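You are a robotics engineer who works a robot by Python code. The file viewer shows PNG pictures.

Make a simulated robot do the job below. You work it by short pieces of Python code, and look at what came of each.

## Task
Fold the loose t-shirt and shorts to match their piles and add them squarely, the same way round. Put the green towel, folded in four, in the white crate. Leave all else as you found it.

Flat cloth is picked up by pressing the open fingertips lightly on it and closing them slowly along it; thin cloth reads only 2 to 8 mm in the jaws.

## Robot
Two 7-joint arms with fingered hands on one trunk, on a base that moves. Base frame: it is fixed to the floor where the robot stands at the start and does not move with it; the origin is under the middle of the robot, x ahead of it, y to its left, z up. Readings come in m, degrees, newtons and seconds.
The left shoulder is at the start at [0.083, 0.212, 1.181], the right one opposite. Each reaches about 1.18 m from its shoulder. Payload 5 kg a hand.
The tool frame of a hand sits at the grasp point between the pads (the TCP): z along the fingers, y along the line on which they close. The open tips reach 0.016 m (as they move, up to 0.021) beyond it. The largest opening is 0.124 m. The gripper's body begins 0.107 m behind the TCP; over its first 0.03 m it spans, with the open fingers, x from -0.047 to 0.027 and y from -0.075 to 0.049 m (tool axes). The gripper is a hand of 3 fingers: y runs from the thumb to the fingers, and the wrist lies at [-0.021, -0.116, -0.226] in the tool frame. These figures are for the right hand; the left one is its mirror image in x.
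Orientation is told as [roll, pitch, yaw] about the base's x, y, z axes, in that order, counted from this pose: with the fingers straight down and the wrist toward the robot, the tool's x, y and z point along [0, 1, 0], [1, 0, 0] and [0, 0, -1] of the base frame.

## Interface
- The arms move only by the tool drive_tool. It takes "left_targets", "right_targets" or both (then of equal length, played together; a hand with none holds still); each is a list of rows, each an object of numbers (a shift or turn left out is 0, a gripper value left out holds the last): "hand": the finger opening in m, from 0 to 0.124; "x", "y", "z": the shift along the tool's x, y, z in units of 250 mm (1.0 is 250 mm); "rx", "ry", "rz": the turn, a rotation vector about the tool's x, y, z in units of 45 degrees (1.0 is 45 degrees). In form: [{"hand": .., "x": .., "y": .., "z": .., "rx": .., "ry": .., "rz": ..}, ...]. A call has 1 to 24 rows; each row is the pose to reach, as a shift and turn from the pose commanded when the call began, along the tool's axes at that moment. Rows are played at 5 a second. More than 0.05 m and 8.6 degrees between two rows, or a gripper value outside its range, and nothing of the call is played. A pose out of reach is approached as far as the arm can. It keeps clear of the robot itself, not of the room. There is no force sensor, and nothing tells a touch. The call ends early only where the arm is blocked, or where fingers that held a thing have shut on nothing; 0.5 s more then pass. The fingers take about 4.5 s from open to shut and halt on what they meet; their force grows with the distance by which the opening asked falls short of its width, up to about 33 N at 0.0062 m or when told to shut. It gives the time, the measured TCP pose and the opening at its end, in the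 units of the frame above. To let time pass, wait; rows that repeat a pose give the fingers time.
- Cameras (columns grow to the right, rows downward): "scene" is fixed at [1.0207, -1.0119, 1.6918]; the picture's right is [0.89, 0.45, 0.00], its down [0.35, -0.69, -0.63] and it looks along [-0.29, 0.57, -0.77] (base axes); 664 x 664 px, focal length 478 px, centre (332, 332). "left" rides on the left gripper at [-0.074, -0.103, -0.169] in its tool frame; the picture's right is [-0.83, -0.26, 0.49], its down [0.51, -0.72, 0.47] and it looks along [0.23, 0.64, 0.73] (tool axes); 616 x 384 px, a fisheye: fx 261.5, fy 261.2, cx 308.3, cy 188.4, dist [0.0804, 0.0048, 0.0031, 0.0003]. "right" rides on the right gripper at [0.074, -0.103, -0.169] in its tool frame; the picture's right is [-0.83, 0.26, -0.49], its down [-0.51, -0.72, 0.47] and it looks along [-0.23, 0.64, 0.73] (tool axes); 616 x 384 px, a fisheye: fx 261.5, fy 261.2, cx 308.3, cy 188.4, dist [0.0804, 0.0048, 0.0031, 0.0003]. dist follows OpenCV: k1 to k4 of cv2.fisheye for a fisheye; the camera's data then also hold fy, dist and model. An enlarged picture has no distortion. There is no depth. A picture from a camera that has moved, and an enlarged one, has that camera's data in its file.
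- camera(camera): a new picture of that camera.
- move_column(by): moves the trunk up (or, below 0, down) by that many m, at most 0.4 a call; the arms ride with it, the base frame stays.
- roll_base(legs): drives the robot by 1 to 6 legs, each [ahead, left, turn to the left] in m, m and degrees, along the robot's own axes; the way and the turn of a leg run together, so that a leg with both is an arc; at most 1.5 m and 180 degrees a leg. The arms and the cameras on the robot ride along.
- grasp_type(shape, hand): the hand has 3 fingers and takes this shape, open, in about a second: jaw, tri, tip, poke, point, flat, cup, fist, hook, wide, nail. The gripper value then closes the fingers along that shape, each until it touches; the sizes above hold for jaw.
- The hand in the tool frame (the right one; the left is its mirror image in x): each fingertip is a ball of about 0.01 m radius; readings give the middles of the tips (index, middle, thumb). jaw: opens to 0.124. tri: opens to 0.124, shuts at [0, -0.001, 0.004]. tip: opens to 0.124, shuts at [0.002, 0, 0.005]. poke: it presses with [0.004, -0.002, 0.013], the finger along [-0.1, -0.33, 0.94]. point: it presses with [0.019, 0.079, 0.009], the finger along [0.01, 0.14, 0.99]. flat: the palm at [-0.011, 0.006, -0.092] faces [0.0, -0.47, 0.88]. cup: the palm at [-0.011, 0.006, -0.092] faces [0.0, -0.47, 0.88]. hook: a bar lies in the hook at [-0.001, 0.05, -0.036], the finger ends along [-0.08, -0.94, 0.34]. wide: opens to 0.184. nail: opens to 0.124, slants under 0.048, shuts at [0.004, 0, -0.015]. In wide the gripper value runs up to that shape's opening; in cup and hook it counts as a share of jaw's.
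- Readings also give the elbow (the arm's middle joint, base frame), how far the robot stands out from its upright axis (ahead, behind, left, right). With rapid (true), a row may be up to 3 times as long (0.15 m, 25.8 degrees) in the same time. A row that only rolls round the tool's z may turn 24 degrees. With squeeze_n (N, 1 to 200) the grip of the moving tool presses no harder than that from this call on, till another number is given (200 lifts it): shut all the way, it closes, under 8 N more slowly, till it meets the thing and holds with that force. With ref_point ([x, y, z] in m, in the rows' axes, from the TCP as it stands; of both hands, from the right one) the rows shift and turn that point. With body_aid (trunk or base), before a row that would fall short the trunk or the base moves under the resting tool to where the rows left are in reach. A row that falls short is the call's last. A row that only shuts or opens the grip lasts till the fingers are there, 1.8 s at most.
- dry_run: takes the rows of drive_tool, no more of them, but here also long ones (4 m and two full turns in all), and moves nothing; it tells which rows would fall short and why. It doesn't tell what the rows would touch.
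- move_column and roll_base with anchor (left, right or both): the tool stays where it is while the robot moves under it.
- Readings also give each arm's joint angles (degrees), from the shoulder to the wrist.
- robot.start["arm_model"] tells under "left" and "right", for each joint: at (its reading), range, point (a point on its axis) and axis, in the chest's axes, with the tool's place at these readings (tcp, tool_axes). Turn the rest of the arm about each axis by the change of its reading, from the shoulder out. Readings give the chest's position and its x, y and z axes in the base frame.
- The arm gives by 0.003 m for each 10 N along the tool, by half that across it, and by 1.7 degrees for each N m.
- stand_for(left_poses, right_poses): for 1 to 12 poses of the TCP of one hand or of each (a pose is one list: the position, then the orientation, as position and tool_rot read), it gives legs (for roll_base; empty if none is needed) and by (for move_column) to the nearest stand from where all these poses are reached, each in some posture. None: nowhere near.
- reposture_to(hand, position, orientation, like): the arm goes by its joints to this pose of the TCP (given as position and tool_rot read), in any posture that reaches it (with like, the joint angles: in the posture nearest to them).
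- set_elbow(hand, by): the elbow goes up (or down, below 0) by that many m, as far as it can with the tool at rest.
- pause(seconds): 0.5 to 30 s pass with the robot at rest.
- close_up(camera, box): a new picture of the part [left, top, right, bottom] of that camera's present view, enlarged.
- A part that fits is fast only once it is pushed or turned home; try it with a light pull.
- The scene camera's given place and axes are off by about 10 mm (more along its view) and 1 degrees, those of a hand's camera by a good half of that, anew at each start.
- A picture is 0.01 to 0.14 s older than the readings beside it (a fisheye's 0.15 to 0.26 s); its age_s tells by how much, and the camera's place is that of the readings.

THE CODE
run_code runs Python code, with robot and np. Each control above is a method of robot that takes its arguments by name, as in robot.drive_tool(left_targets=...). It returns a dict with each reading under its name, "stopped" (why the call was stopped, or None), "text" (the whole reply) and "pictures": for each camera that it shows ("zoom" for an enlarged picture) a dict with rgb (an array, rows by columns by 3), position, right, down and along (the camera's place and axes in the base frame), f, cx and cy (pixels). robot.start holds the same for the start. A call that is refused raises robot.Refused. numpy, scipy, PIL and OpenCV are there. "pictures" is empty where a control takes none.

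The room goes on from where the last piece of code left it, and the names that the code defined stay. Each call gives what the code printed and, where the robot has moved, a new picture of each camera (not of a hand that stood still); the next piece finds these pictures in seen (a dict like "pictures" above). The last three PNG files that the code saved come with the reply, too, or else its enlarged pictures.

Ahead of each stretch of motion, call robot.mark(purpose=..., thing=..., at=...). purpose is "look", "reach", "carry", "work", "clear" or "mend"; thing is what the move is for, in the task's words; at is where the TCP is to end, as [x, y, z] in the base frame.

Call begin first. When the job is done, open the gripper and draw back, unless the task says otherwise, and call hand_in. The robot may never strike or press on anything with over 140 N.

Request:
begin()

```text
The code runs in /workdir/runs/start0.
time_s: 0.0
left_position: [0.7001, -0.1287, 0.9844]
left_tool_rot: [-0.4, 0.4, -0.1]
left_gripper_width: 0.1239
left_shape: jaw
left_fingertips: [[-0.009, 0.0716, 0.004], [0.0152, 0.0711, 0.0054], [0.0003, -0.072, 0.0017]]
left_joint angles: [114.9, 18.4, -79.5, 108.6, 50.0, -97.2, 83.7]
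left_elbow: [0.5461, 0.329, 1.136]
right_position: [0.3997, -0.5644, 0.9939]
right_tool_rot: [0.0, 0.3, 0.0]
right_gripper_width: 0.1237
right_shape: jaw
right_fingertips: [[0.0086, 0.0707, 0.0032], [-0.0161, 0.0715, 0.0047], [0.0004, -0.0719, 0.0023]]
right_joint angles: [54.0, 141.9, -57.8, 134.0, -47.0, 9.1, 161.5]
right_elbow: [-0.0381, -0.5309, 1.518]
trunk travel left (down, up): [-0.375, 0.188]
robot x, y, heading: [-0.0026, -0.0022, -0.1]
stands out: [0.8, 0.28, 0.4, 0.67]
chest position: [0.0656, -0.0001, 1.1912]
chest axes: [[0.8552, 0.0001, -0.5183], [-0.0001, 1.0, 0.0], [0.5183, 0.0001, 0.8552]]
at 0 s; pictures: scene, right, left
```

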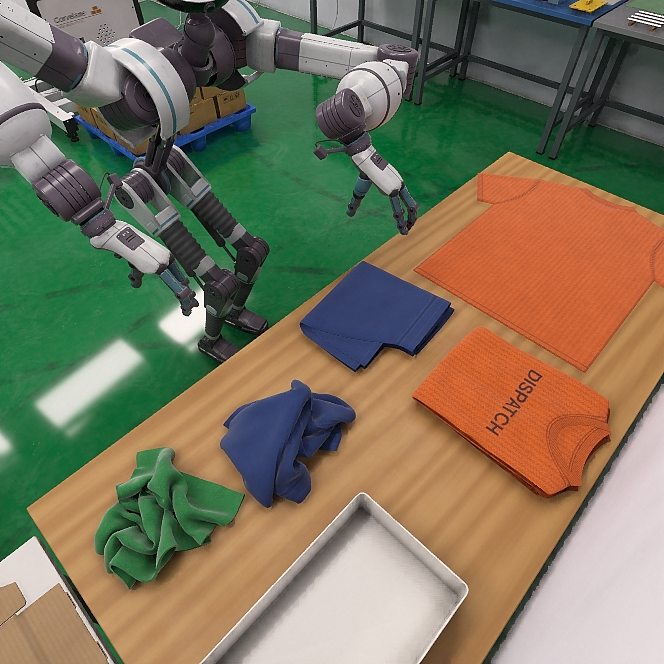

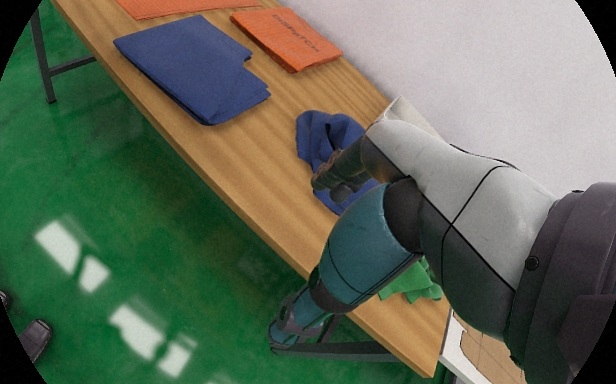

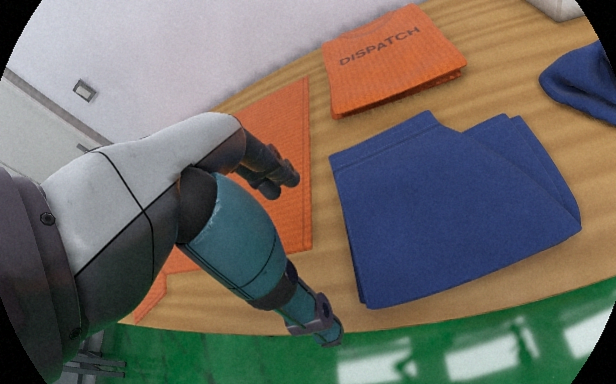

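```python
import numpy as np, cv2
from PIL import Image
print(robot.start.keys())
print({k:v for k,v in robot.start.items() if k not in ('pictures','text')})
for k,p in robot.start['pictures'].items():
    print(k,{a:b for a,b in p.items() if a!='rgb'})
def cu(cam,box,name):
    r=robot.close_up(camera=cam,box=box)
    p=r['pictures']['zoom']
    Image.fromarray(p['rgb']).save(name)
    return p
z1=cu('scene',[400,290,640,530],'z1.png')
z2=cu('scene',[280,230,470,420],'z2.png')
z3=cu('scene',[400,130,664,394],'z3.png')
print({a:b for a,b in z1.items() if a!='rgb'},z1['rgb'].shape)
```

```text
dict_keys(['stopped', 'text', 'time_s', 'left_position', 'left_tool_rot', 'left_gripper_width', 'left_shape', 'left_fingertips', 'left_joint angles', 'left_elbow', 'right_position', 'right_tool_rot', 'right_gripper_width', 'right_shape', 'right_fingertips', 'right_joint angles', 'right_elbow', 'trunk travel left (down, up)', 'robot x, y, heading', 'stands out', 'chest position', 'chest axes', 'pictures', 'arm_model'])
{'stopped': None, 'time_s': 0.0, 'left_position': [0.7001, -0.1287, 0.9844], 'left_tool_rot': [-0.4, 0.4, -0.1], 'left_gripper_width': 0.1239, 'left_shape': 'jaw', 'left_fingertips': [[-0.009, 0.0716, 0.004], [0.0152, 0.0711, 0.0054], [0.0003, -0.072, 0.0017]], 'left_joint angles': [114.9, 18.4, -79.5, 108.6, 50.0, -97.2, 83.7], 'left_elbow': [0.5461, 0.329, 1.136], 'right_position': [0.3997, -0.5644, 0.9939], 'right_tool_rot': [0.0, 0.3, 0.0], 'right_gripper_width': 0.1237, 'right_shape': 'jaw', 'right_fingertips': [[0.0086, 0.0707, 0.0032], [-0.0161, 0.0715, 0.0047], [0.0004, -0.0719, 0.0023]], 'right_joint angles': [54.0, 141.9, -57.8, 134.0, -47.0, 9.1, 161.5], 'right_elbow': [-0.0381, -0.5309, 1.518], 'trunk travel left (down, up)': [-0.375, 0.188], 'robot x, y,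 heading': [-0.0026, -0.0022, -0.1], 'stands out': [0.8, 0.28, 0.4, 0.67], 'chest position': [0.0656, -0.0001, 1.1912], 'chest axes': [[0.8552, 0.0001, -0.5183], [-0.0001, 1.0, 0.0], [0.5183, 0.0001, 0.8552]], 'arm_model': {'left': {'at': [114.92, 18.4, -79.54, 108.65, 50.0, -97.23, 83.73], 'range': [[-66.0, 170.0], [-23.0, 147.0], [-147.0, 147.0], [2.0, 144.0], [-164.0, 164.0], [-115.0, 115.0], [-172.0, 172.0]], 'point': [[0.02, 0.1279, 0.0], [0.02, 0.2117, 0.0], [0.1435, 0.257, 0.0574], [0.439, 0.3292, 0.2019], [0.4592, 0.19, 0.2404], [0.4349, -0.1058, 0.286], [0.4859, -0.1062, 0.2653]], 'axis': [[0.0, -1.0, 0.0], [-0.4214, 0.0, 0.9069], [-0.8605, -0.3156, -0.3998], [0.4663, -0.1722, -0.8677], [0.0809, 0.9851, -0.152], [-0.3751, -0.1112, -0.9203], [-0.9263, 0.0064, 0.3768]], 'slides': [False, False, False, False, False, False, False], 'tcp': [0.6499, -0.1288, 0.1519], 'tool_axes': [[0.0052, 1.0, -0.0042], [0.8584, -0.0023, 0.513], [0.513, -0.0063, -0.8584]]}, 'right': {'at': [54.0, 141.88, -57.8, 133.99, -46.95, 9.09, 161.53], 'range': [[-66.0, 170.0], [-23.0, 147.0], [-147.0, 147.0], [2.0, 144.0], [-164.0, 164.0], [-115.0, 115.0], [-172.0, 172.0]], 'point': [[0.02, -0.128, 0.0], [0.02, -0.2117, 0.0], [-0.0714, -0.3003, 0.0664], [-0.2581, -0.5309, 0.2257], [-0.1189, -0.5706, 0.2079], [0.1728, -0.5857, 0.1383], [0.2238, -0.5857, 0.1177]], 'axis': [[0.0, -1.0, 0.0], [-0.5878, 0.0, -0.809], [-0.6365, -0.6173, 0.4624], [0.2313, 0.4192, 0.8779], [0.9714, -0.0503, -0.2319], [0.1191, 0.9486, 0.2931], [0.9268, -0.0003, -0.3755]], 'slides': [False, False, False, False, False, False, False], 'tcp': [0.3881, -0.5645, 0.0044], 'tool_axes': [[0.0001, 1.0, -0.0006], [0.8577, 0.0002, 0.5142], [0.5142, -0.0005, -0.8577]]}}}
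scene {'position': array([ 1.0207, -1.0119,  1.6918]), 'right': array([0.8916, 0.4528, 0.    ]), 'down': array([ 0.3501, -0.6893, -0.6343]), 'along': array([-0.2872,  0.5655, -0.7731]), 'f': 478.1, 'cx': 332.0, 'cy': 332.0, 'age_s': 0.043}
right {'position': array([ 0.2972, -0.4899,  1.163 ]), 'right': array([ 0.2639, -0.8304,  0.4907]), 'down': array([-0.7238, -0.5068, -0.4683]), 'along': array([ 0.6376, -0.2317, -0.7348]), 'f': 261.5, 'cx': 308.3, 'cy': 188.4, 'fy': 261.2, 'dist': array([0.0804, 0.0048, 0.0031, 0.0003]), 'model': 'fisheye', 'age_s': 0.2}
left {'position': array([ 0.5962, -0.2003,  1.1539]), 'right': array([-0.2671, -0.832 , -0.4862]), 'down': array([-0.7233,  0.5065, -0.4694]), 'along': array([ 0.6368,  0.2263, -0.7371]), 'f': 261.5, 'cx': 308.3, 'cy': 188.4, 'fy': 261.2, 'dist': array([0.0804, 0.0048, 0.0031, 0.0003]), 'model': 'fisheye', 'age_s': 0.217}
{'position': array([ 1.0207, -1.0119,  1.6918]), 'right': array([0.8916, 0.4528, 0.    ]), 'down': array([ 0.3501, -0.6893, -0.6343]), 'along': array([-0.2872,  0.5655, -0.7731]), 'f': 1322.8, 'cx': -188.1, 'cy': 116.2, 'age_s': 0.043} (664, 664, 3)
at 0 s; pictures: z1.png, z2.png, z3.png
```

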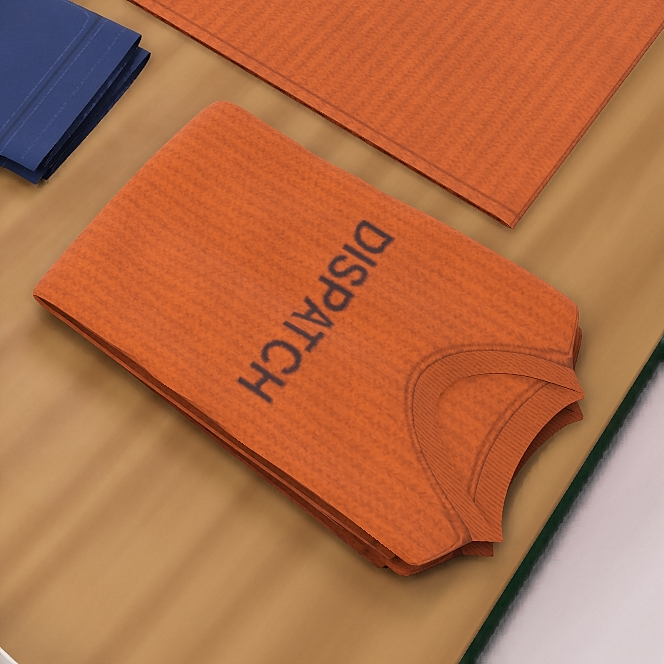

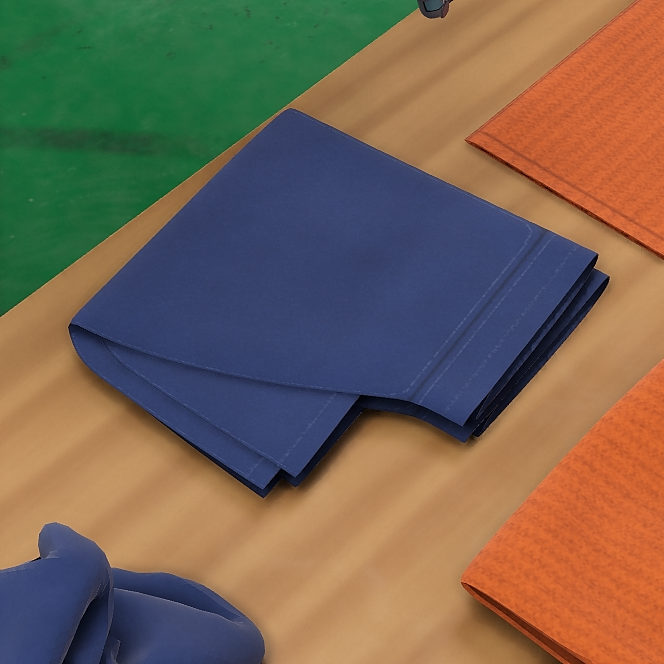

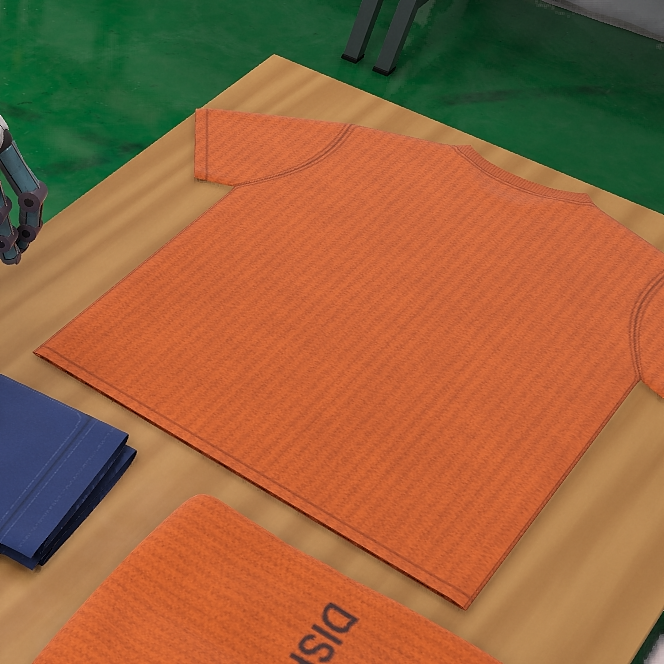

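```python
z4=cu('scene',[205,360,375,530],'z4.png')
z5=cu('scene',[80,425,260,605],'z5.png')
z6=cu('scene',[180,364,480,664],'z6.png')
```

```text
at 0 s; pictures: z4.png, z5.png, z6.png
```

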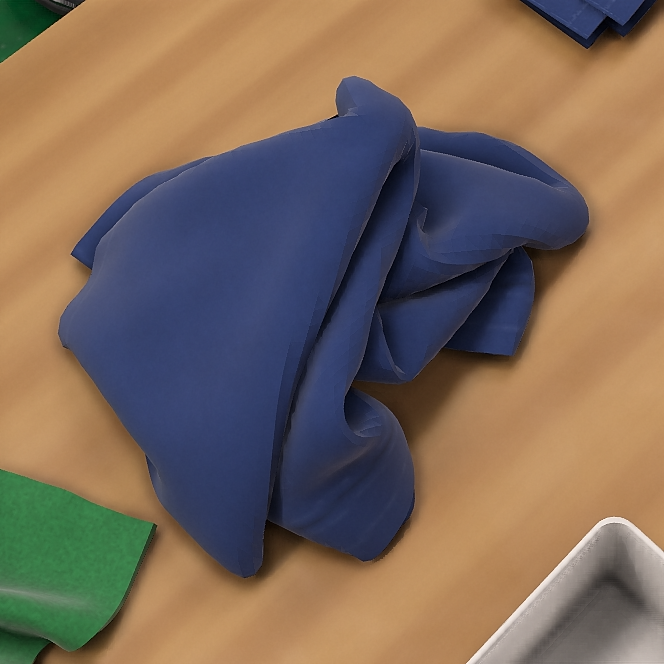

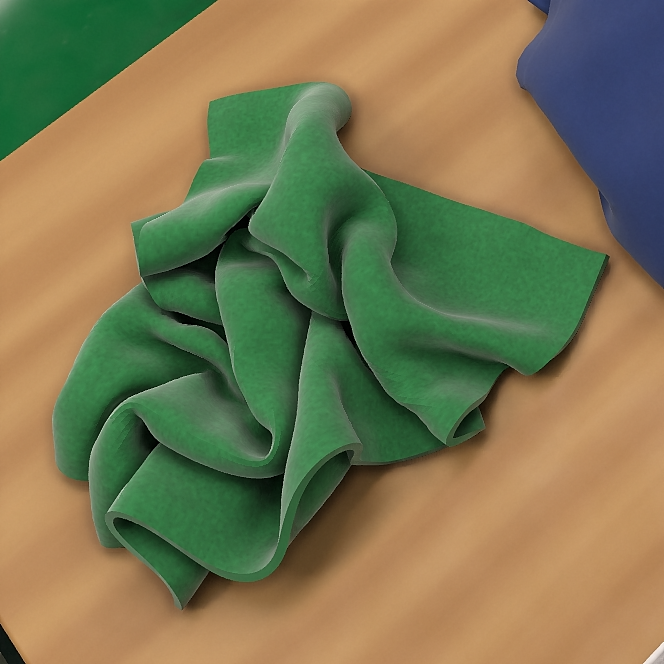

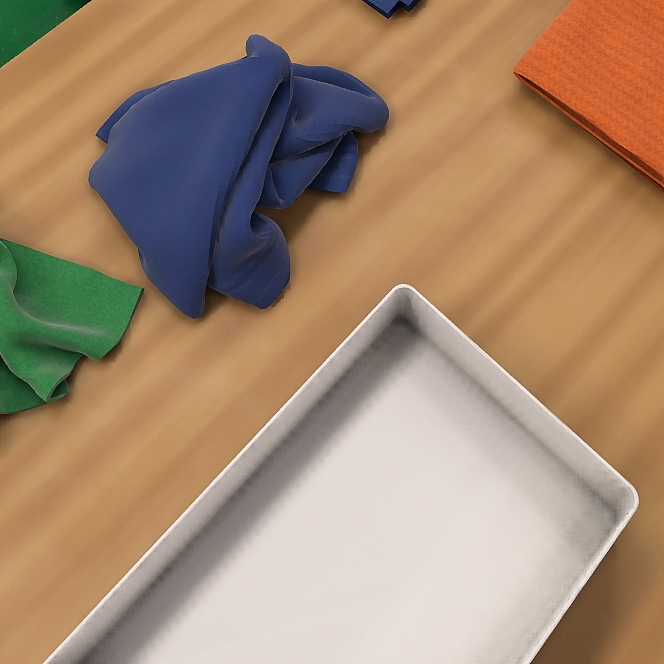

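```python
z7=cu('left',[310,90,600,320],'z7.png')
z8=cu('left',[310,0,490,130],'z8.png')
z9=cu('right',[100,0,360,140],'z9.png')
```

```text
at 0 s; pictures: z7.png, z8.png, z9.png
```

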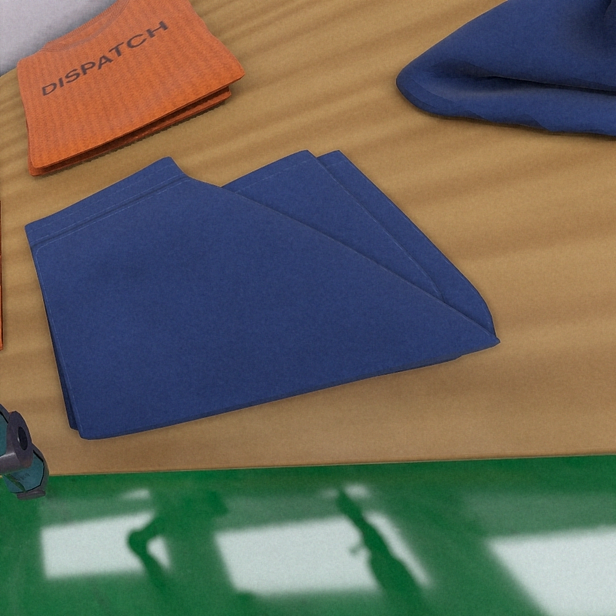

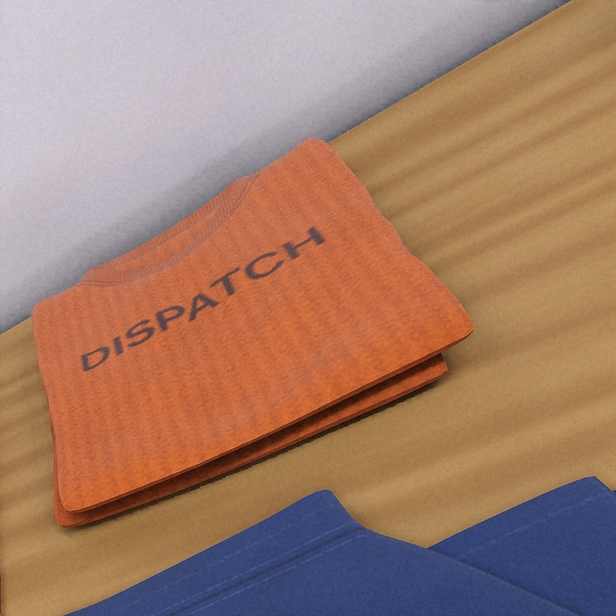

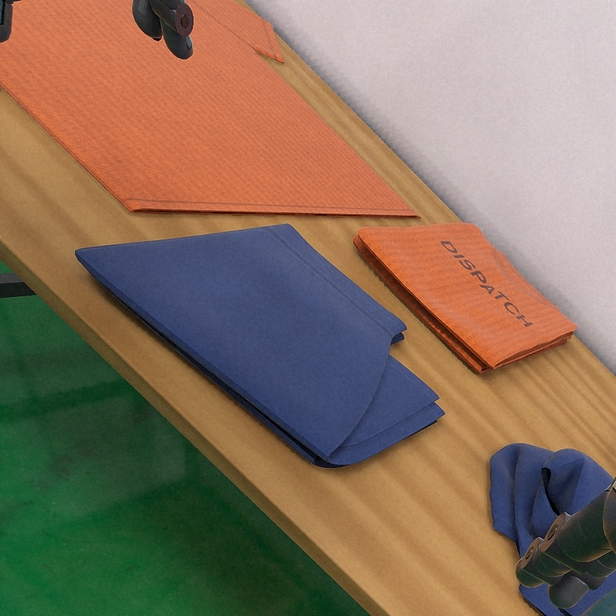

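```python
def ray(p,u,v):
    if p.get('model')=='fisheye':
        K=np.array([[p['f'],0,p['cx']],[0,p['fy'],p['cy']],[0,0,1.]])
        xd=(u-p['cx'])/p['f']; yd=(v-p['cy'])/p['fy']
        rd=np.hypot(xd,yd); k=p['dist']; th=rd
        for i in range(30):
            f=th*(1+k[0]*th**2+k[1]*th**4+k[2]*th**6+k[3]*th**8)-rd
            df=1+3*k[0]*th**2+5*k[1]*th**4+7*k[2]*th**6+9*k[3]*th**8
            th-=f/df
        s=np.sin(th)/max(rd,1e-9)
        c=np.array([xd*s,yd*s,np.cos(th)])
    else:
        c=np.array([(u-p['cx'])/p['f'],(v-p['cy'])/p['f'],1.])
    d=c[0]*np.array(p['right'])+c[1]*np.array(p['down'])+c[2]*np.array(p['along'])
    return np.array(p['position']),d/np.linalg.norm(d)
def proj(p,P):
    P=np.asarray(P,float); D=P-np.array(p['position'])
    x=D@np.array(p['right']);y=D@np.array(p['down']);z=D@np.array(p['along'])
    if p.get('model')=='fisheye':
        r=np.hypot(x,y); th=np.arctan2(r,z);k=p['dist']
        rd=th*(1+k[0]*th**2+k[1]*th**4+k[2]*th**6+k[3]*th**8)
        s=rd/np.maximum(r,1e-9)
        return np.stack([p['cx']+p['f']*x*s,p['cy']+p['fy']*y*s],-1)
    z=np.where(z>1e-3,z,1e-3)
    return np.stack([p['cx']+p['f']*x/z,p['cy']+p['f']*y/z],-1)
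def onz(p,u,v,z):
    o,d=ray(p,u,v); return o+d*(z-o[2])/d[2]
def tri(obs):
    A=np.zeros((3,3));b=np.zeros(3);L=[]
    for p,u,v in obs:
        o,d=ray(p,u,v);M=np.eye(3)-np.outer(d,d);A+=M;b+=M@o;L.append((M,o))
    X=np.linalg.solve(A,b)
    return X,[round(float(np.linalg.norm(M@(X-o))),4) for M,o in L]
np.set_printoptions(precision=4,suppress=True)
S0=robot.start['pictures']
print('shorts near-left',tri([(z2,290,109),(z7,82,437),(z9,76,251)]))
print('shorts near-right',tri([(z2,70,325),(z7,499,342),(z9,329,459)]))
print('shorts waist left',tri([(z2,598,254),(z7,26,228),(z9,289,224)]))
print('shorts waist right',tri([(z2,463,425),(z7,168,157),(z9,407,329)]))
print('shirt hem near',tri([(z3,34,352),(S0['left'],312,249),(z9,133,211)]))
print('shirt hem far',tri([(z3,467,609),(S0['left'],309,76),(z9,421,216)]))
print('pile near right',tri([(z1,34,293),(z8,473,330),(z9,489,367)]))
print('pile near left',tri([(z1,218,101),(z8,66,509),(z9,359,230)]))
```

```text
shorts near-left (array([ 0.6609, -0.1175,  0.82  ]), [0.0012, 0.0016, 0.0009])
shorts near-right (array([ 0.6143, -0.3867,  0.8189]), [0.0034, 0.0036, 0.0043])
shorts waist left (array([ 0.919 , -0.156 ,  0.8173]), [0.0021, 0.0026, 0.004])
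shorts waist right (array([ 0.8888, -0.3423,  0.8165]), [0.003, 0.0066, 0.0065])
shirt hem near (array([ 0.788 , -0.0626,  0.7954]), [0.0017, 0.0027, 0.0028])
shirt hem far (array([ 1.2541, -0.205 ,  0.794 ]), [0.0042, 0.0015, 0.0054])
pile near right (array([ 0.9292, -0.458 ,  0.8226]), [0.0024, 0.0081, 0.0087])
pile near left (array([ 1.0028, -0.2081,  0.8268]), [0.0019, 0.0047, 0.0046])
at 0 s; pictures: none, as the robot has not moved
```

```python
def ortho(pics,xr,yr,z,res=0.002,name='o.png',grid=0.1,pts=None):
    # image: up = +x, left = +y
    if isinstance(pics,dict): pics=[pics]
    xs=np.arange(xr[1],xr[0],-res); ys=np.arange(yr[1],yr[0],-res)
    X,Y=np.meshgrid(xs,ys,indexing='ij')
    P=np.stack([X,Y,np.full_like(X,z)],-1)
    out=np.zeros(X.shape+(3,),np.uint8)
    for p in pics:
        uv=proj(p,P).astype(np.float32)
        im=cv2.remap(p['rgb'],uv[...,0],uv[...,1],cv2.INTER_CUBIC)
        h,w=p['rgb'].shape[:2]
        m=(uv[...,0]>=0)&(uv[...,0]<w-1)&(uv[...,1]>=0)&(uv[...,1]<h-1)
        out[m]=im[m]
    out=np.ascontiguousarray(out)
    if grid:
        ov=out.copy()
        for gx in np.arange(np.ceil(xr[0]/grid)*grid,xr[1],grid):
            r=int(round((xr[1]-gx)/res)); cv2.line(ov,(0,r),(out.shape[1],r),(255,255,255),1)
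        for gy in np.arange(np.ceil(yr[0]/grid)*grid,yr[1],grid):
            c=int(round((yr[1]-gy)/res)); cv2.line(ov,(c,0),(c,out.shape[0]),(255,255,255),1)
        out=cv2.addWeighted(ov,0.3,out,0.7,0)
        for gx in np.arange(np.ceil(xr[0]/grid)*grid,xr[1],grid):
            r=int(round((xr[1]-gx)/res)); cv2.putText(out,'%.2f'%gx,(2,r-2),0,0.4,(255,255,0),1)
        for gy in np.arange(np.ceil(yr[0]/grid)*grid,yr[1],grid):
            c=int(round((yr[1]-gy)/res)); cv2.putText(out,'%.2f'%gy,(c+2,12),0,0.4,(255,255,0),1)
    if pts is not None:
        for q in pts:
            cv2.circle(out,(int(round((yr[1]-q[1])/res)),int(round((xr[1]-q[0])/res))),3,(255,0,255),-1)
    if name: Image.fromarray(out).save(name)
    return out
o=ortho([S0['scene'],z1,z2,z3,z6,z5,z4],(0.3,1.65),(-1.4,0.7),0.792,res=0.0017,name='o.png')
o=ortho([S0['left']],(0.3,1.65),(-1.4,0.7),0.792,res=0.0017,name='ol.png')
o=ortho([S0['right']],(0.3,1.65),(-1.4,0.7),0.792,res=0.0017,name='or.png')
```

```text
at 0 s; pictures: o.png, ol.png, or.png
```

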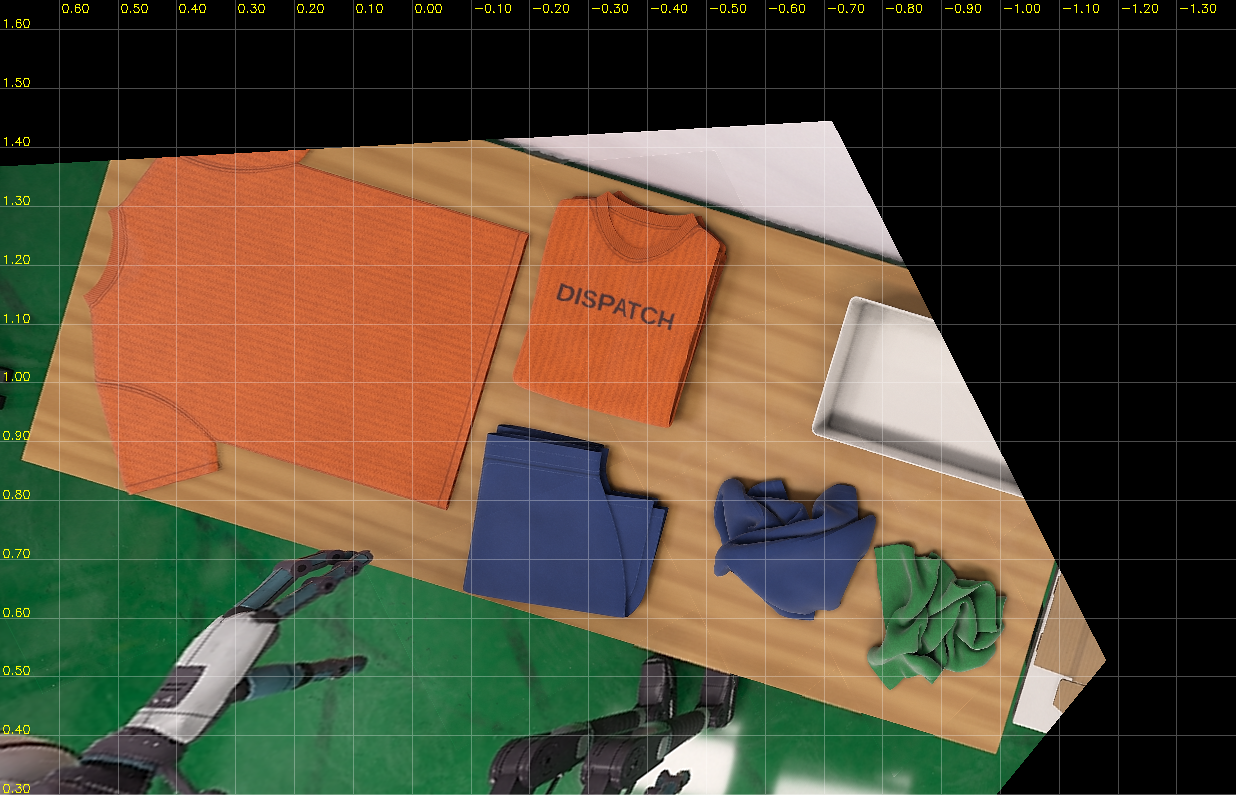

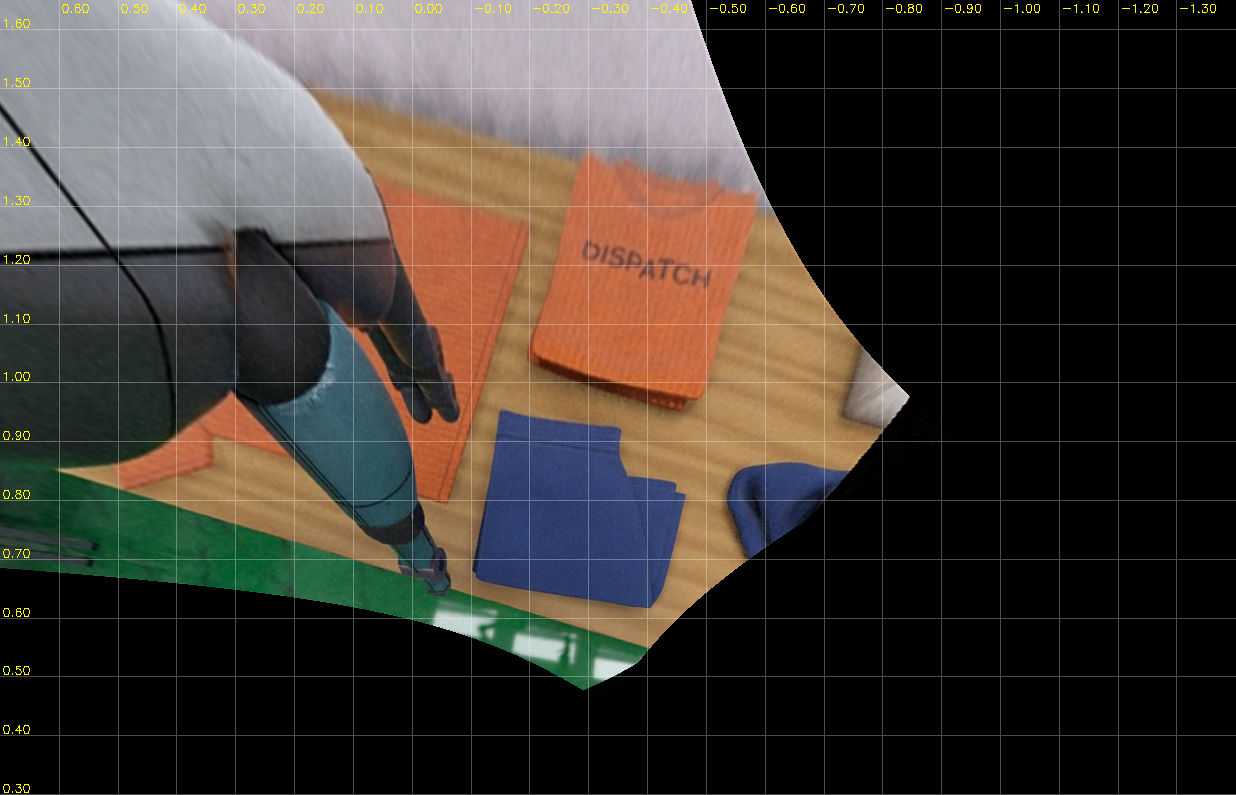

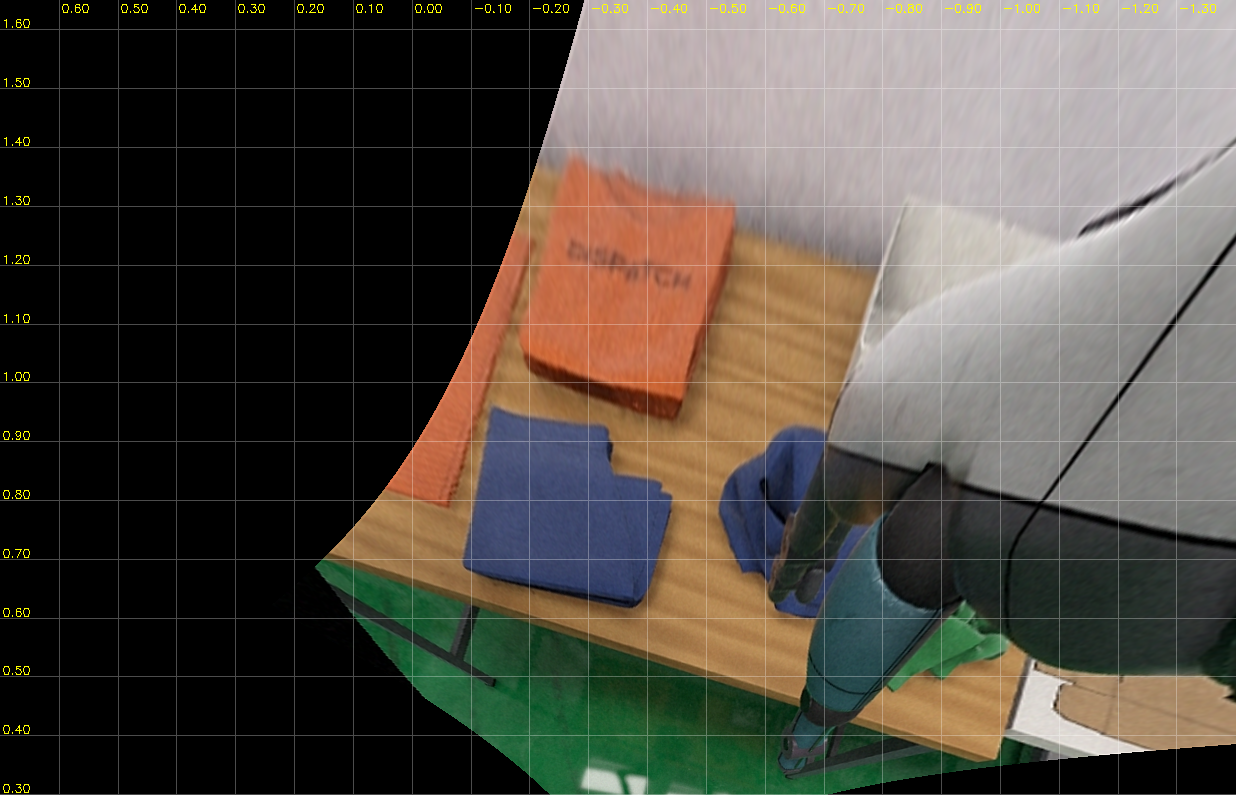

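```python
from scipy.spatial.transform import Rotation as Rot
TH=np.radians(-16.8)
RT=Rot.from_euler('z',TH).as_matrix()
def W(u,v=None,z=None):
    q=np.asarray(u,float) if v is None else np.array([u,v,z],float)
    return q@RT.T
def T(p): return np.asarray(p,float)@RT
def tpic(p):
    q=dict(p)
    for k in ('position','right','down','along'): q[k]=T(p[k])
    return q
def tortho(pics,*a,**k):
    if isinstance(pics,dict): pics=[pics]
    return ortho([tpic(p) for p in pics],*a,**k)
ZT=0.792
tiles=[robot.close_up(camera='scene',box=b)['pictures']['zoom'] for b in ([400,140,540,280],[524,140,664,280],[400,250,540,390],[524,250,664,390])]
o=tortho([S0['scene'],z3]+tiles,(0.6,1.45),(0.0,0.95),0.795,res=0.001,name='o.png',grid=0.05)
o=tortho([S0['scene'],z1,z2],(0.6,1.45),(-0.3,0.25),0.822,res=0.0008,name='o2.png',grid=0.05)
o=tortho([S0['scene'],z1,z2,z3,z6,z5,z4],(0.55,1.5),(-0.95,0.95),ZT,res=0.0015,name='o3.png')
```

```text
at 0 s; pictures: o.png, o2.png, o3.png
```

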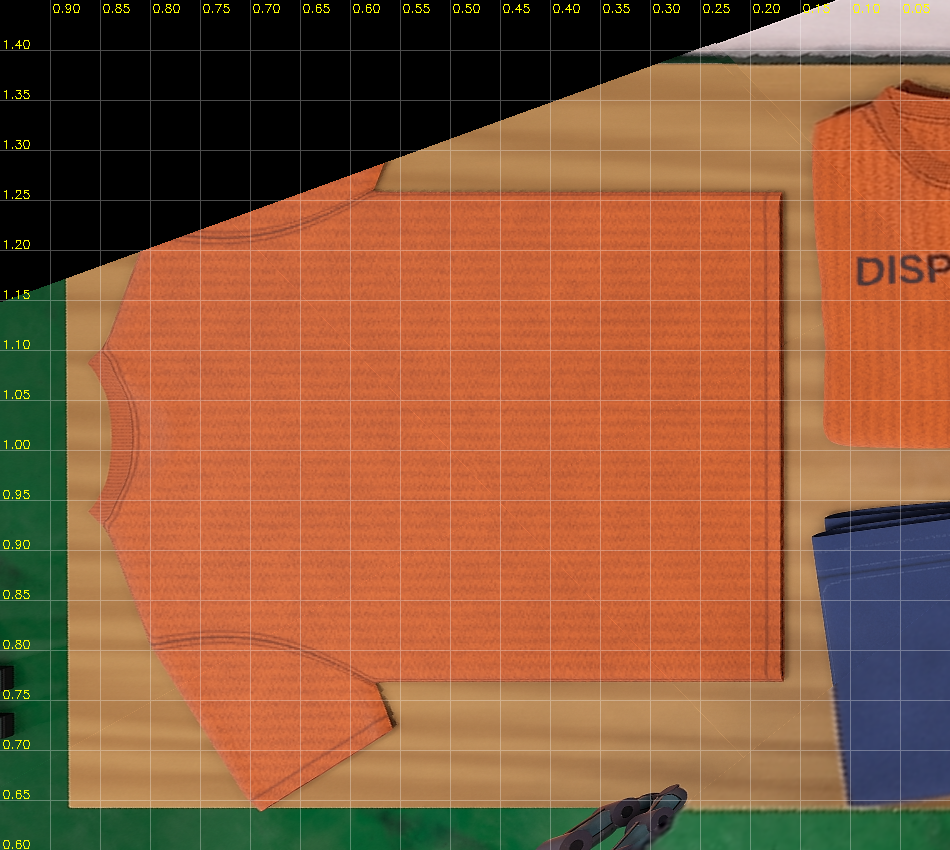

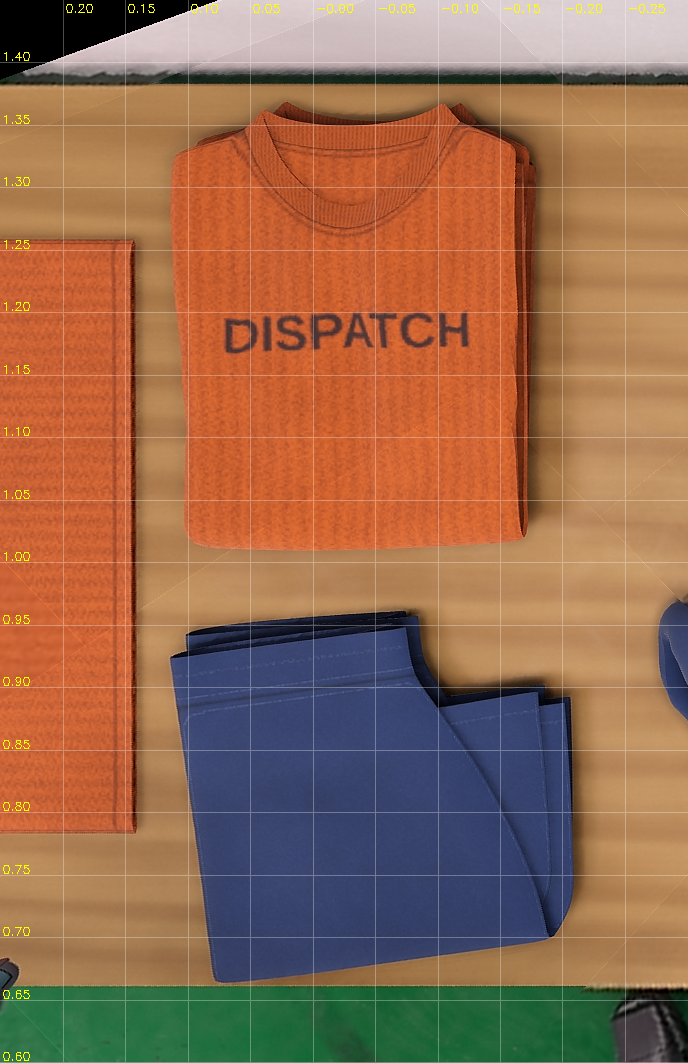

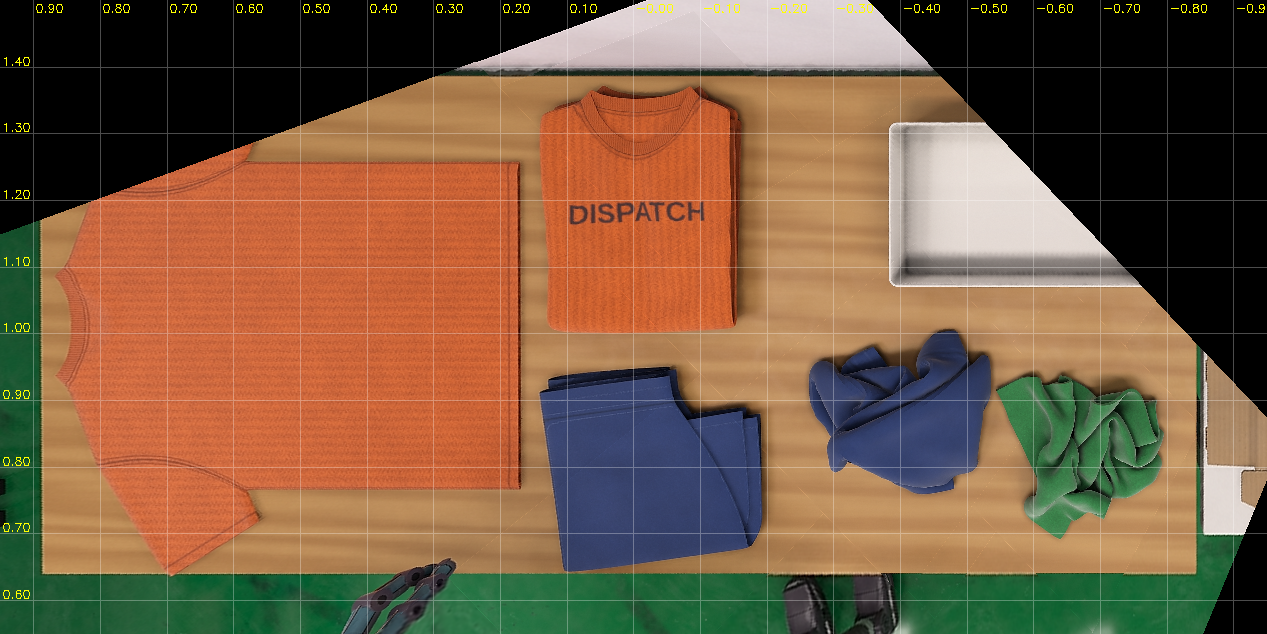

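```python
a=cu('scene',[350,275,465,390],'z1b.png')
a=cu('scene',[290,285,400,395],'z2b.png')
a=cu('scene',[510,400,620,510],'z3b.png')
```

```text
at 0 s; pictures: z1b.png, z2b.png, z3b.png
```

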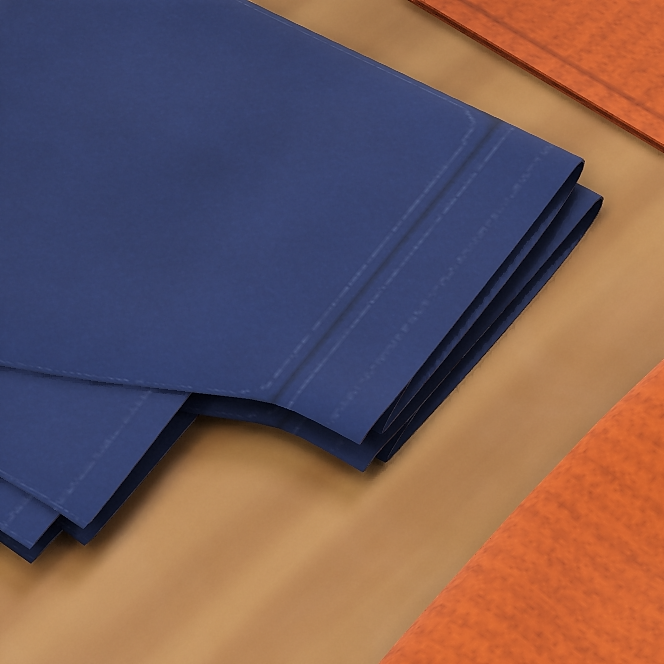

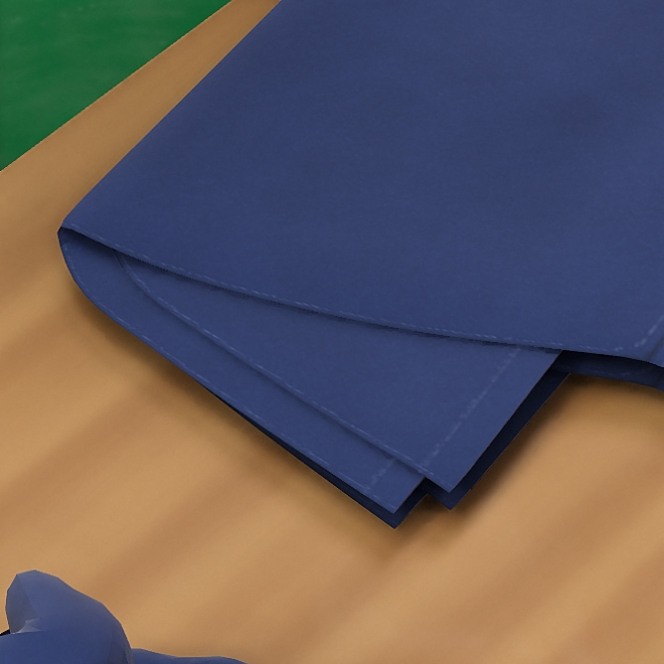

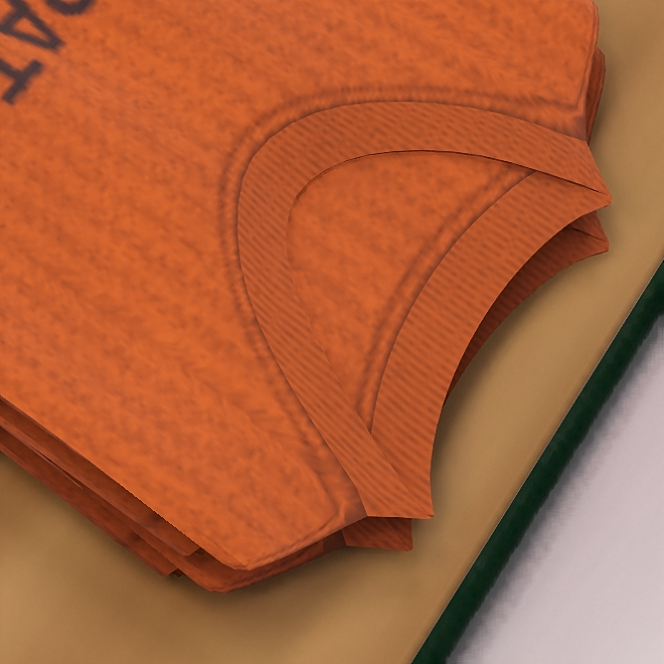

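```python
from scipy.optimize import least_squares
from scipy.spatial.transform import Slerp
AM=robot.start['arm_model']
R0=np.array([[0,1,0],[1,0,0],[0,0,-1.]]).T
def rpy2R(rpy): return Rot.from_euler('xyz',rpy,degrees=True).as_matrix()@R0
def R2rpy(R): return Rot.from_matrix(R@R0.T).as_euler('xyz',degrees=True)
def TR(yaw=0,pitch=0,roll=0): # orientation in table frame -> base frame matrix
    return RT@rpy2R([roll,pitch,yaw])
def fk(h,q):
    m=AM[h]; R=np.eye(3); t=np.zeros(3); pts=[]
    for i in range(7):
        p=np.array(m['point'][i]); a=np.array(m['axis'][i]); a=a/np.linalg.norm(a)
        pts.append(R@p+t)
        Ri=Rot.from_rotvec(a*np.radians(q[i]-m['at'][i])).as_matrix()
        t=t+R@(p-Ri@p); R=R@Ri
    return R@np.array(m['tcp'])+t, R@np.array(m['tool_axes']).T, np.array(pts)
ST=dict(robot.start)
CH0=np.array(ST['chest position']); CR0=np.array(ST['chest axes']).T
def chest_at(u,v,head):
    Rz=Rot.from_euler('z',TH+np.radians(head)).as_matrix()
    return W(u,v,0)+Rz@(CH0-[-0.0026,-0.0022,0]), Rz@CR0
def ik(h,P,R,ch,q0,w=0.0003):
    cp,cr=ch; Pc=cr.T@(P-cp); Rc=cr.T@R
    rg=np.array(AM[h]['range']); q0=np.clip(q0,rg[:,0]+2.1,rg[:,1]-2.1)
    def f(q):
        p,r,_=fk(h,q)
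        return np.r_[(p-Pc)*10,Rot.from_matrix(r@Rc.T).as_rotvec()*2,w*(q-q0)]
    s=least_squares(f,q0,bounds=(rg[:,0]+2,rg[:,1]-2))
    p,r,pts=fk(h,s.x)
    return s.x,np.linalg.norm(p-Pc),np.degrees(np.linalg.norm(Rot.from_matrix(r@Rc.T).as_rotvec())),cp+pts@cr.T
for h in ('left','right'):
    p,r,pts=fk(h,AM[h]['at']); print(h,CH0+CR0@p,np.linalg.norm(pts[3]-pts[1]),np.linalg.norm(pts[5]-pts[3]))
sc=S0['scene']
for nm,(a,b) in dict(pallet=(250,125),pallet2=(135,165),bench=(421,103),bench2=(548,157),foot1=(225,362),foot2=(262,331),foot1b=(200,345)).items(): print(nm,T(onz(sc,a,b,0)))
def poses(L): return [list(map(float,np.r_[W(*p[:3]),R2rpy(TR(*p[3:]))])) for p in L]
r=robot.stand_for(left_poses=poses([(0.67,0.68,0.805,0,0),(1.08,0.68,0.82,0,35),(1.36,0.68,0.805,0,0),(0.95,0.68,0.82,0,-40)]),right_poses=poses([(0.79,0.19,0.805,0,0),(0.97,0.19,0.82,0,35),(1.24,0.19,0.805,0,0),(1.05,0.19,0.82,0,-40)]))
print(r['text'])
```

```text
left [ 0.7001 -0.1288  0.9843] 0.4797195639120839 0.443074057015303
right [ 0.3998 -0.5646  0.9938] 0.47975904368755784 0.4430763026838605
pallet [-1.4242  1.3006  0.    ]
pallet2 [-1.5611  0.4573  0.    ]
bench [-0.7486  2.4073  0.    ]
bench2 [0.3079 2.3761 0.    ]
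foot1 [ 0.0904 -0.1147  0.    ]
foot2 [0.0742 0.1118 0.    ]
foot1b [-0.0648 -0.1336  0.    ]
legs: [[0.6, -0.075, 0.0], [0.0, 0.0, -15.0]]
by: 0.1
at 0 s; pictures: scene
```

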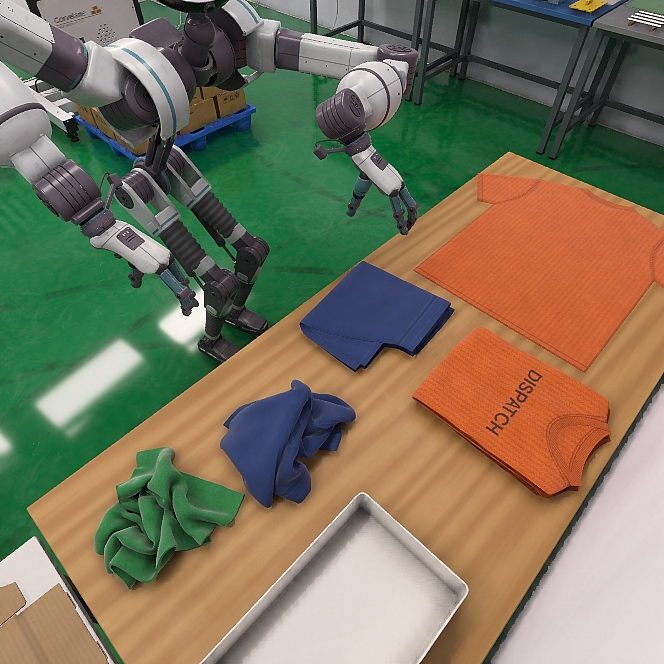

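```python
def chk(h,L,stand,q0=None,dz=0,verbose=True):
    ch=chest_at(*stand); ch=(ch[0]+[0,0,dz],ch[1])
    q=np.array(AM[h]['at'] if q0 is None else q0,float); worst=0
    for p in L:
        q,e,a,pts=ik(h,W(*p[:3]),TR(*p[3:]),ch,q)
        worst=max(worst,e)
        if verbose: print(h[0],p,'err %.3f %.1f'%(e,a),np.round(q).astype(int),'elb',T(pts[3]).round(2))
    return q
for st in [(0.2,0.43,0),(0.3,0.43,0),(0.4,0.43,0)]:
    print(st)
    chk('left',[(0.8,0.5,0.95,0,0),(0.67,0.68,0.805,0,0),(0.88,0.68,1.0,0,20),(1.08,0.68,0.82,0,40),(1.36,0.68,0.805,0,0),(0.95,0.68,0.82,0,-40)],st)
    chk('right',[(0.7,0.0,0.95,0,0),(0.79,0.19,0.805,0,0),(0.88,0.19,0.9,0,20),(0.97,0.19,0.82,0,40),(1.24,0.19,0.805,0,0),(1.05,0.19,0.82,0,-40)],st)
```

```text
(0.2, 0.43, 0)
l (0.8, 0.5, 0.95, 0, 0) err 0.000 0.0 [110  45 -79 135  50 -96  85] elb [0.64 0.96 1.12]
l (0.67, 0.68, 0.805, 0, 0) err 0.030 8.4 [103  78 -97 142  40 -65  75] elb [0.41 1.1  1.13]
l (0.88, 0.68, 1.0, 0, 20) err 0.000 0.0 [123  59 -83 113  80 -87  54] elb [0.56 1.03 1.19]
l (1.08, 0.68, 0.82, 0, 40) err 0.000 0.0 [112  28 -86  51  85 -87  23] elb [0.72 0.84 1.11]
l (1.36, 0.68, 0.805, 0, 0) err 0.026 6.9 [111   7 -83   9  80 -37   4] elb [0.76 0.67 1.1 ]
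l (0.95, 0.68, 0.82, 0, -40) err 0.000 0.0 [ 108   62 -111  122  158   63  -70] elb [0.53 1.05 1.11]
r (0.7, 0.0, 0.95, 0, 0) err 0.000 0.0 [ 24 145 -31 140  -2 -14 136] elb [ 0.36 -0.07  1.56]
r (0.79, 0.19, 0.805, 0, 0) err 0.000 0.0 [-18 145  11 135  19 -44 132] elb [ 0.61 -0.05  1.41]
r (0.88, 0.19, 0.9, 0, 20) err 0.000 0.0 [-20 136  34 113  90 -48  61] elb [ 0.58 -0.1   1.38]
r (0.97, 0.19, 0.82, 0, 40) err 0.000 0.0 [-43 145  49  80 112 -64  34] elb [ 0.68 -0.03  1.27]
r (1.24, 0.19, 0.805, 0, 0) err 0.022 5.5 [-64 145  79  64  66 -39  44] elb [ 0.7  -0.03  1.14]
r (1.05, 0.19, 0.82, 0, -40) err 0.000 0.0 [-64 126  63 109 -17 -57 116] elb [ 0.59 -0.15  1.14]
(0.3, 0.43, 0)
l (0.8, 0.5, 0.95, 0, 0) err 0.019 6.6 [ 117   43  -85  142   59 -100   95] elb [0.76 0.94 1.16]
l (0.67, 0.68, 0.805, 0, 0) err 0.066 21.7 [ 111   89 -110  142   53  -49   60] elb [0.43 1.12 1.16]
l (0.88, 0.68, 1.0, 0, 20) err 0.000 0.0 [136  67 -97 128  84 -83  61] elb [0.6  1.07 1.23]
l (1.08, 0.68, 0.82, 0, 40) err 0.000 0.0 [118  41 -99  78  92 -81  36] elb [0.77 0.93 1.15]
l (1.36, 0.68, 0.805, 0, 0) err 0.000 0.0 [115  26 -99  46  76 -44  30] elb [0.83 0.82 1.12]
l (0.95, 0.68, 0.82, 0, -40) err 0.000 0.0 [ 88  70 -96 134 -28 -67 104] elb [0.55 1.08 1.07]
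r (0.7, 0.0, 0.95, 0, 0) err 0.022 7.9 [ 37 143 -47 142 -46  -1 170] elb [ 0.37 -0.09  1.55]
r (0.79, 0.19, 0.805, 0, 0) err 0.022 5.8 [-16 145   5 142  14 -42 136] elb [ 0.7  -0.05  1.42]
r (0.88, 0.19, 0.9, 0, 20) err 0.000 0.0 [ -7 140  19 128  84 -38  74] elb [ 0.64 -0.08  1.45]
r (0.97, 0.19, 0.82, 0, 40) err 0.000 0.0 [-32 143  34  99 113 -53  42] elb [ 0.75 -0.05  1.34]
r (1.24, 0.19, 0.805, 0, 0) err 0.000 0.0 [-47 145  50  79  70 -35  63] elb [ 0.79 -0.03  1.24]
r (1.05, 0.19, 0.82, 0, -40) err 0.000 0.0 [-64 120  59 122 -21 -66 115] elb [ 0.65 -0.18  1.14]
(0.4, 0.43, 0)
l (0.8, 0.5, 0.95, 0, 0) err 0.053 19.3 [ 127   33  -91  142   77 -104  107] elb [0.9  0.88 1.22]
l (0.67, 0.68, 0.805, 0, 0) err 0.087 31.0 [ 103  113 -130  142   17   -3   63] elb [0.32 1.09 1.21]
l (0.88, 0.68, 1.0, 0, 20) err 0.000 0.0 [ 146   74 -106  141   86  -83   68] elb [0.64 1.09 1.24]
l (1.08, 0.68, 0.82, 0, 40) err 0.000 0.0 [ 125   50 -109   97   93  -76   46] elb [0.82 0.99 1.19]
l (1.36, 0.68, 0.805, 0, 0) err 0.000 0.0 [ 120   39 -107   75   64  -45   51] elb [0.88 0.92 1.16]
l (0.95, 0.68, 0.82, 0, -40) err 0.010 2.0 [  96   74 -116  142  -41  -75  111] elb [0.63 1.09 1.1 ]
r (0.7, 0.0, 0.95, 0, 0) err 0.042 15.0 [ 82 136 -76 142 -62  28 168] elb [ 0.24 -0.13  1.39]
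r (0.79, 0.19, 0.805, 0, 0) err 0.061 19.4 [ 89  84 -86 142  51 -56  64] elb [ 0.56 -0.25  1.14]
r (0.88, 0.19, 0.9, 0, 20) err 0.000 0.2 [105  73 -78 142  69 -85  69] elb [ 0.65 -0.23  1.14]
r (0.97, 0.19, 0.82, 0, 40) err 0.000 0.0 [102  59 -81 115  81 -89  55] elb [ 0.75 -0.17  1.1 ]
r (1.24, 0.19, 0.805, 0, 0) err 0.000 0.0 [101  51 -80  98  47 -62  55] elb [ 0.8  -0.13  1.07]
r (1.05, 0.19, 0.82, 0, -40) err 0.000 0.0 [ 77  69 -84 134 -28 -66  99] elb [ 0.63 -0.21  1.04]
at 0 s; pictures: none, as the robot has not moved
```

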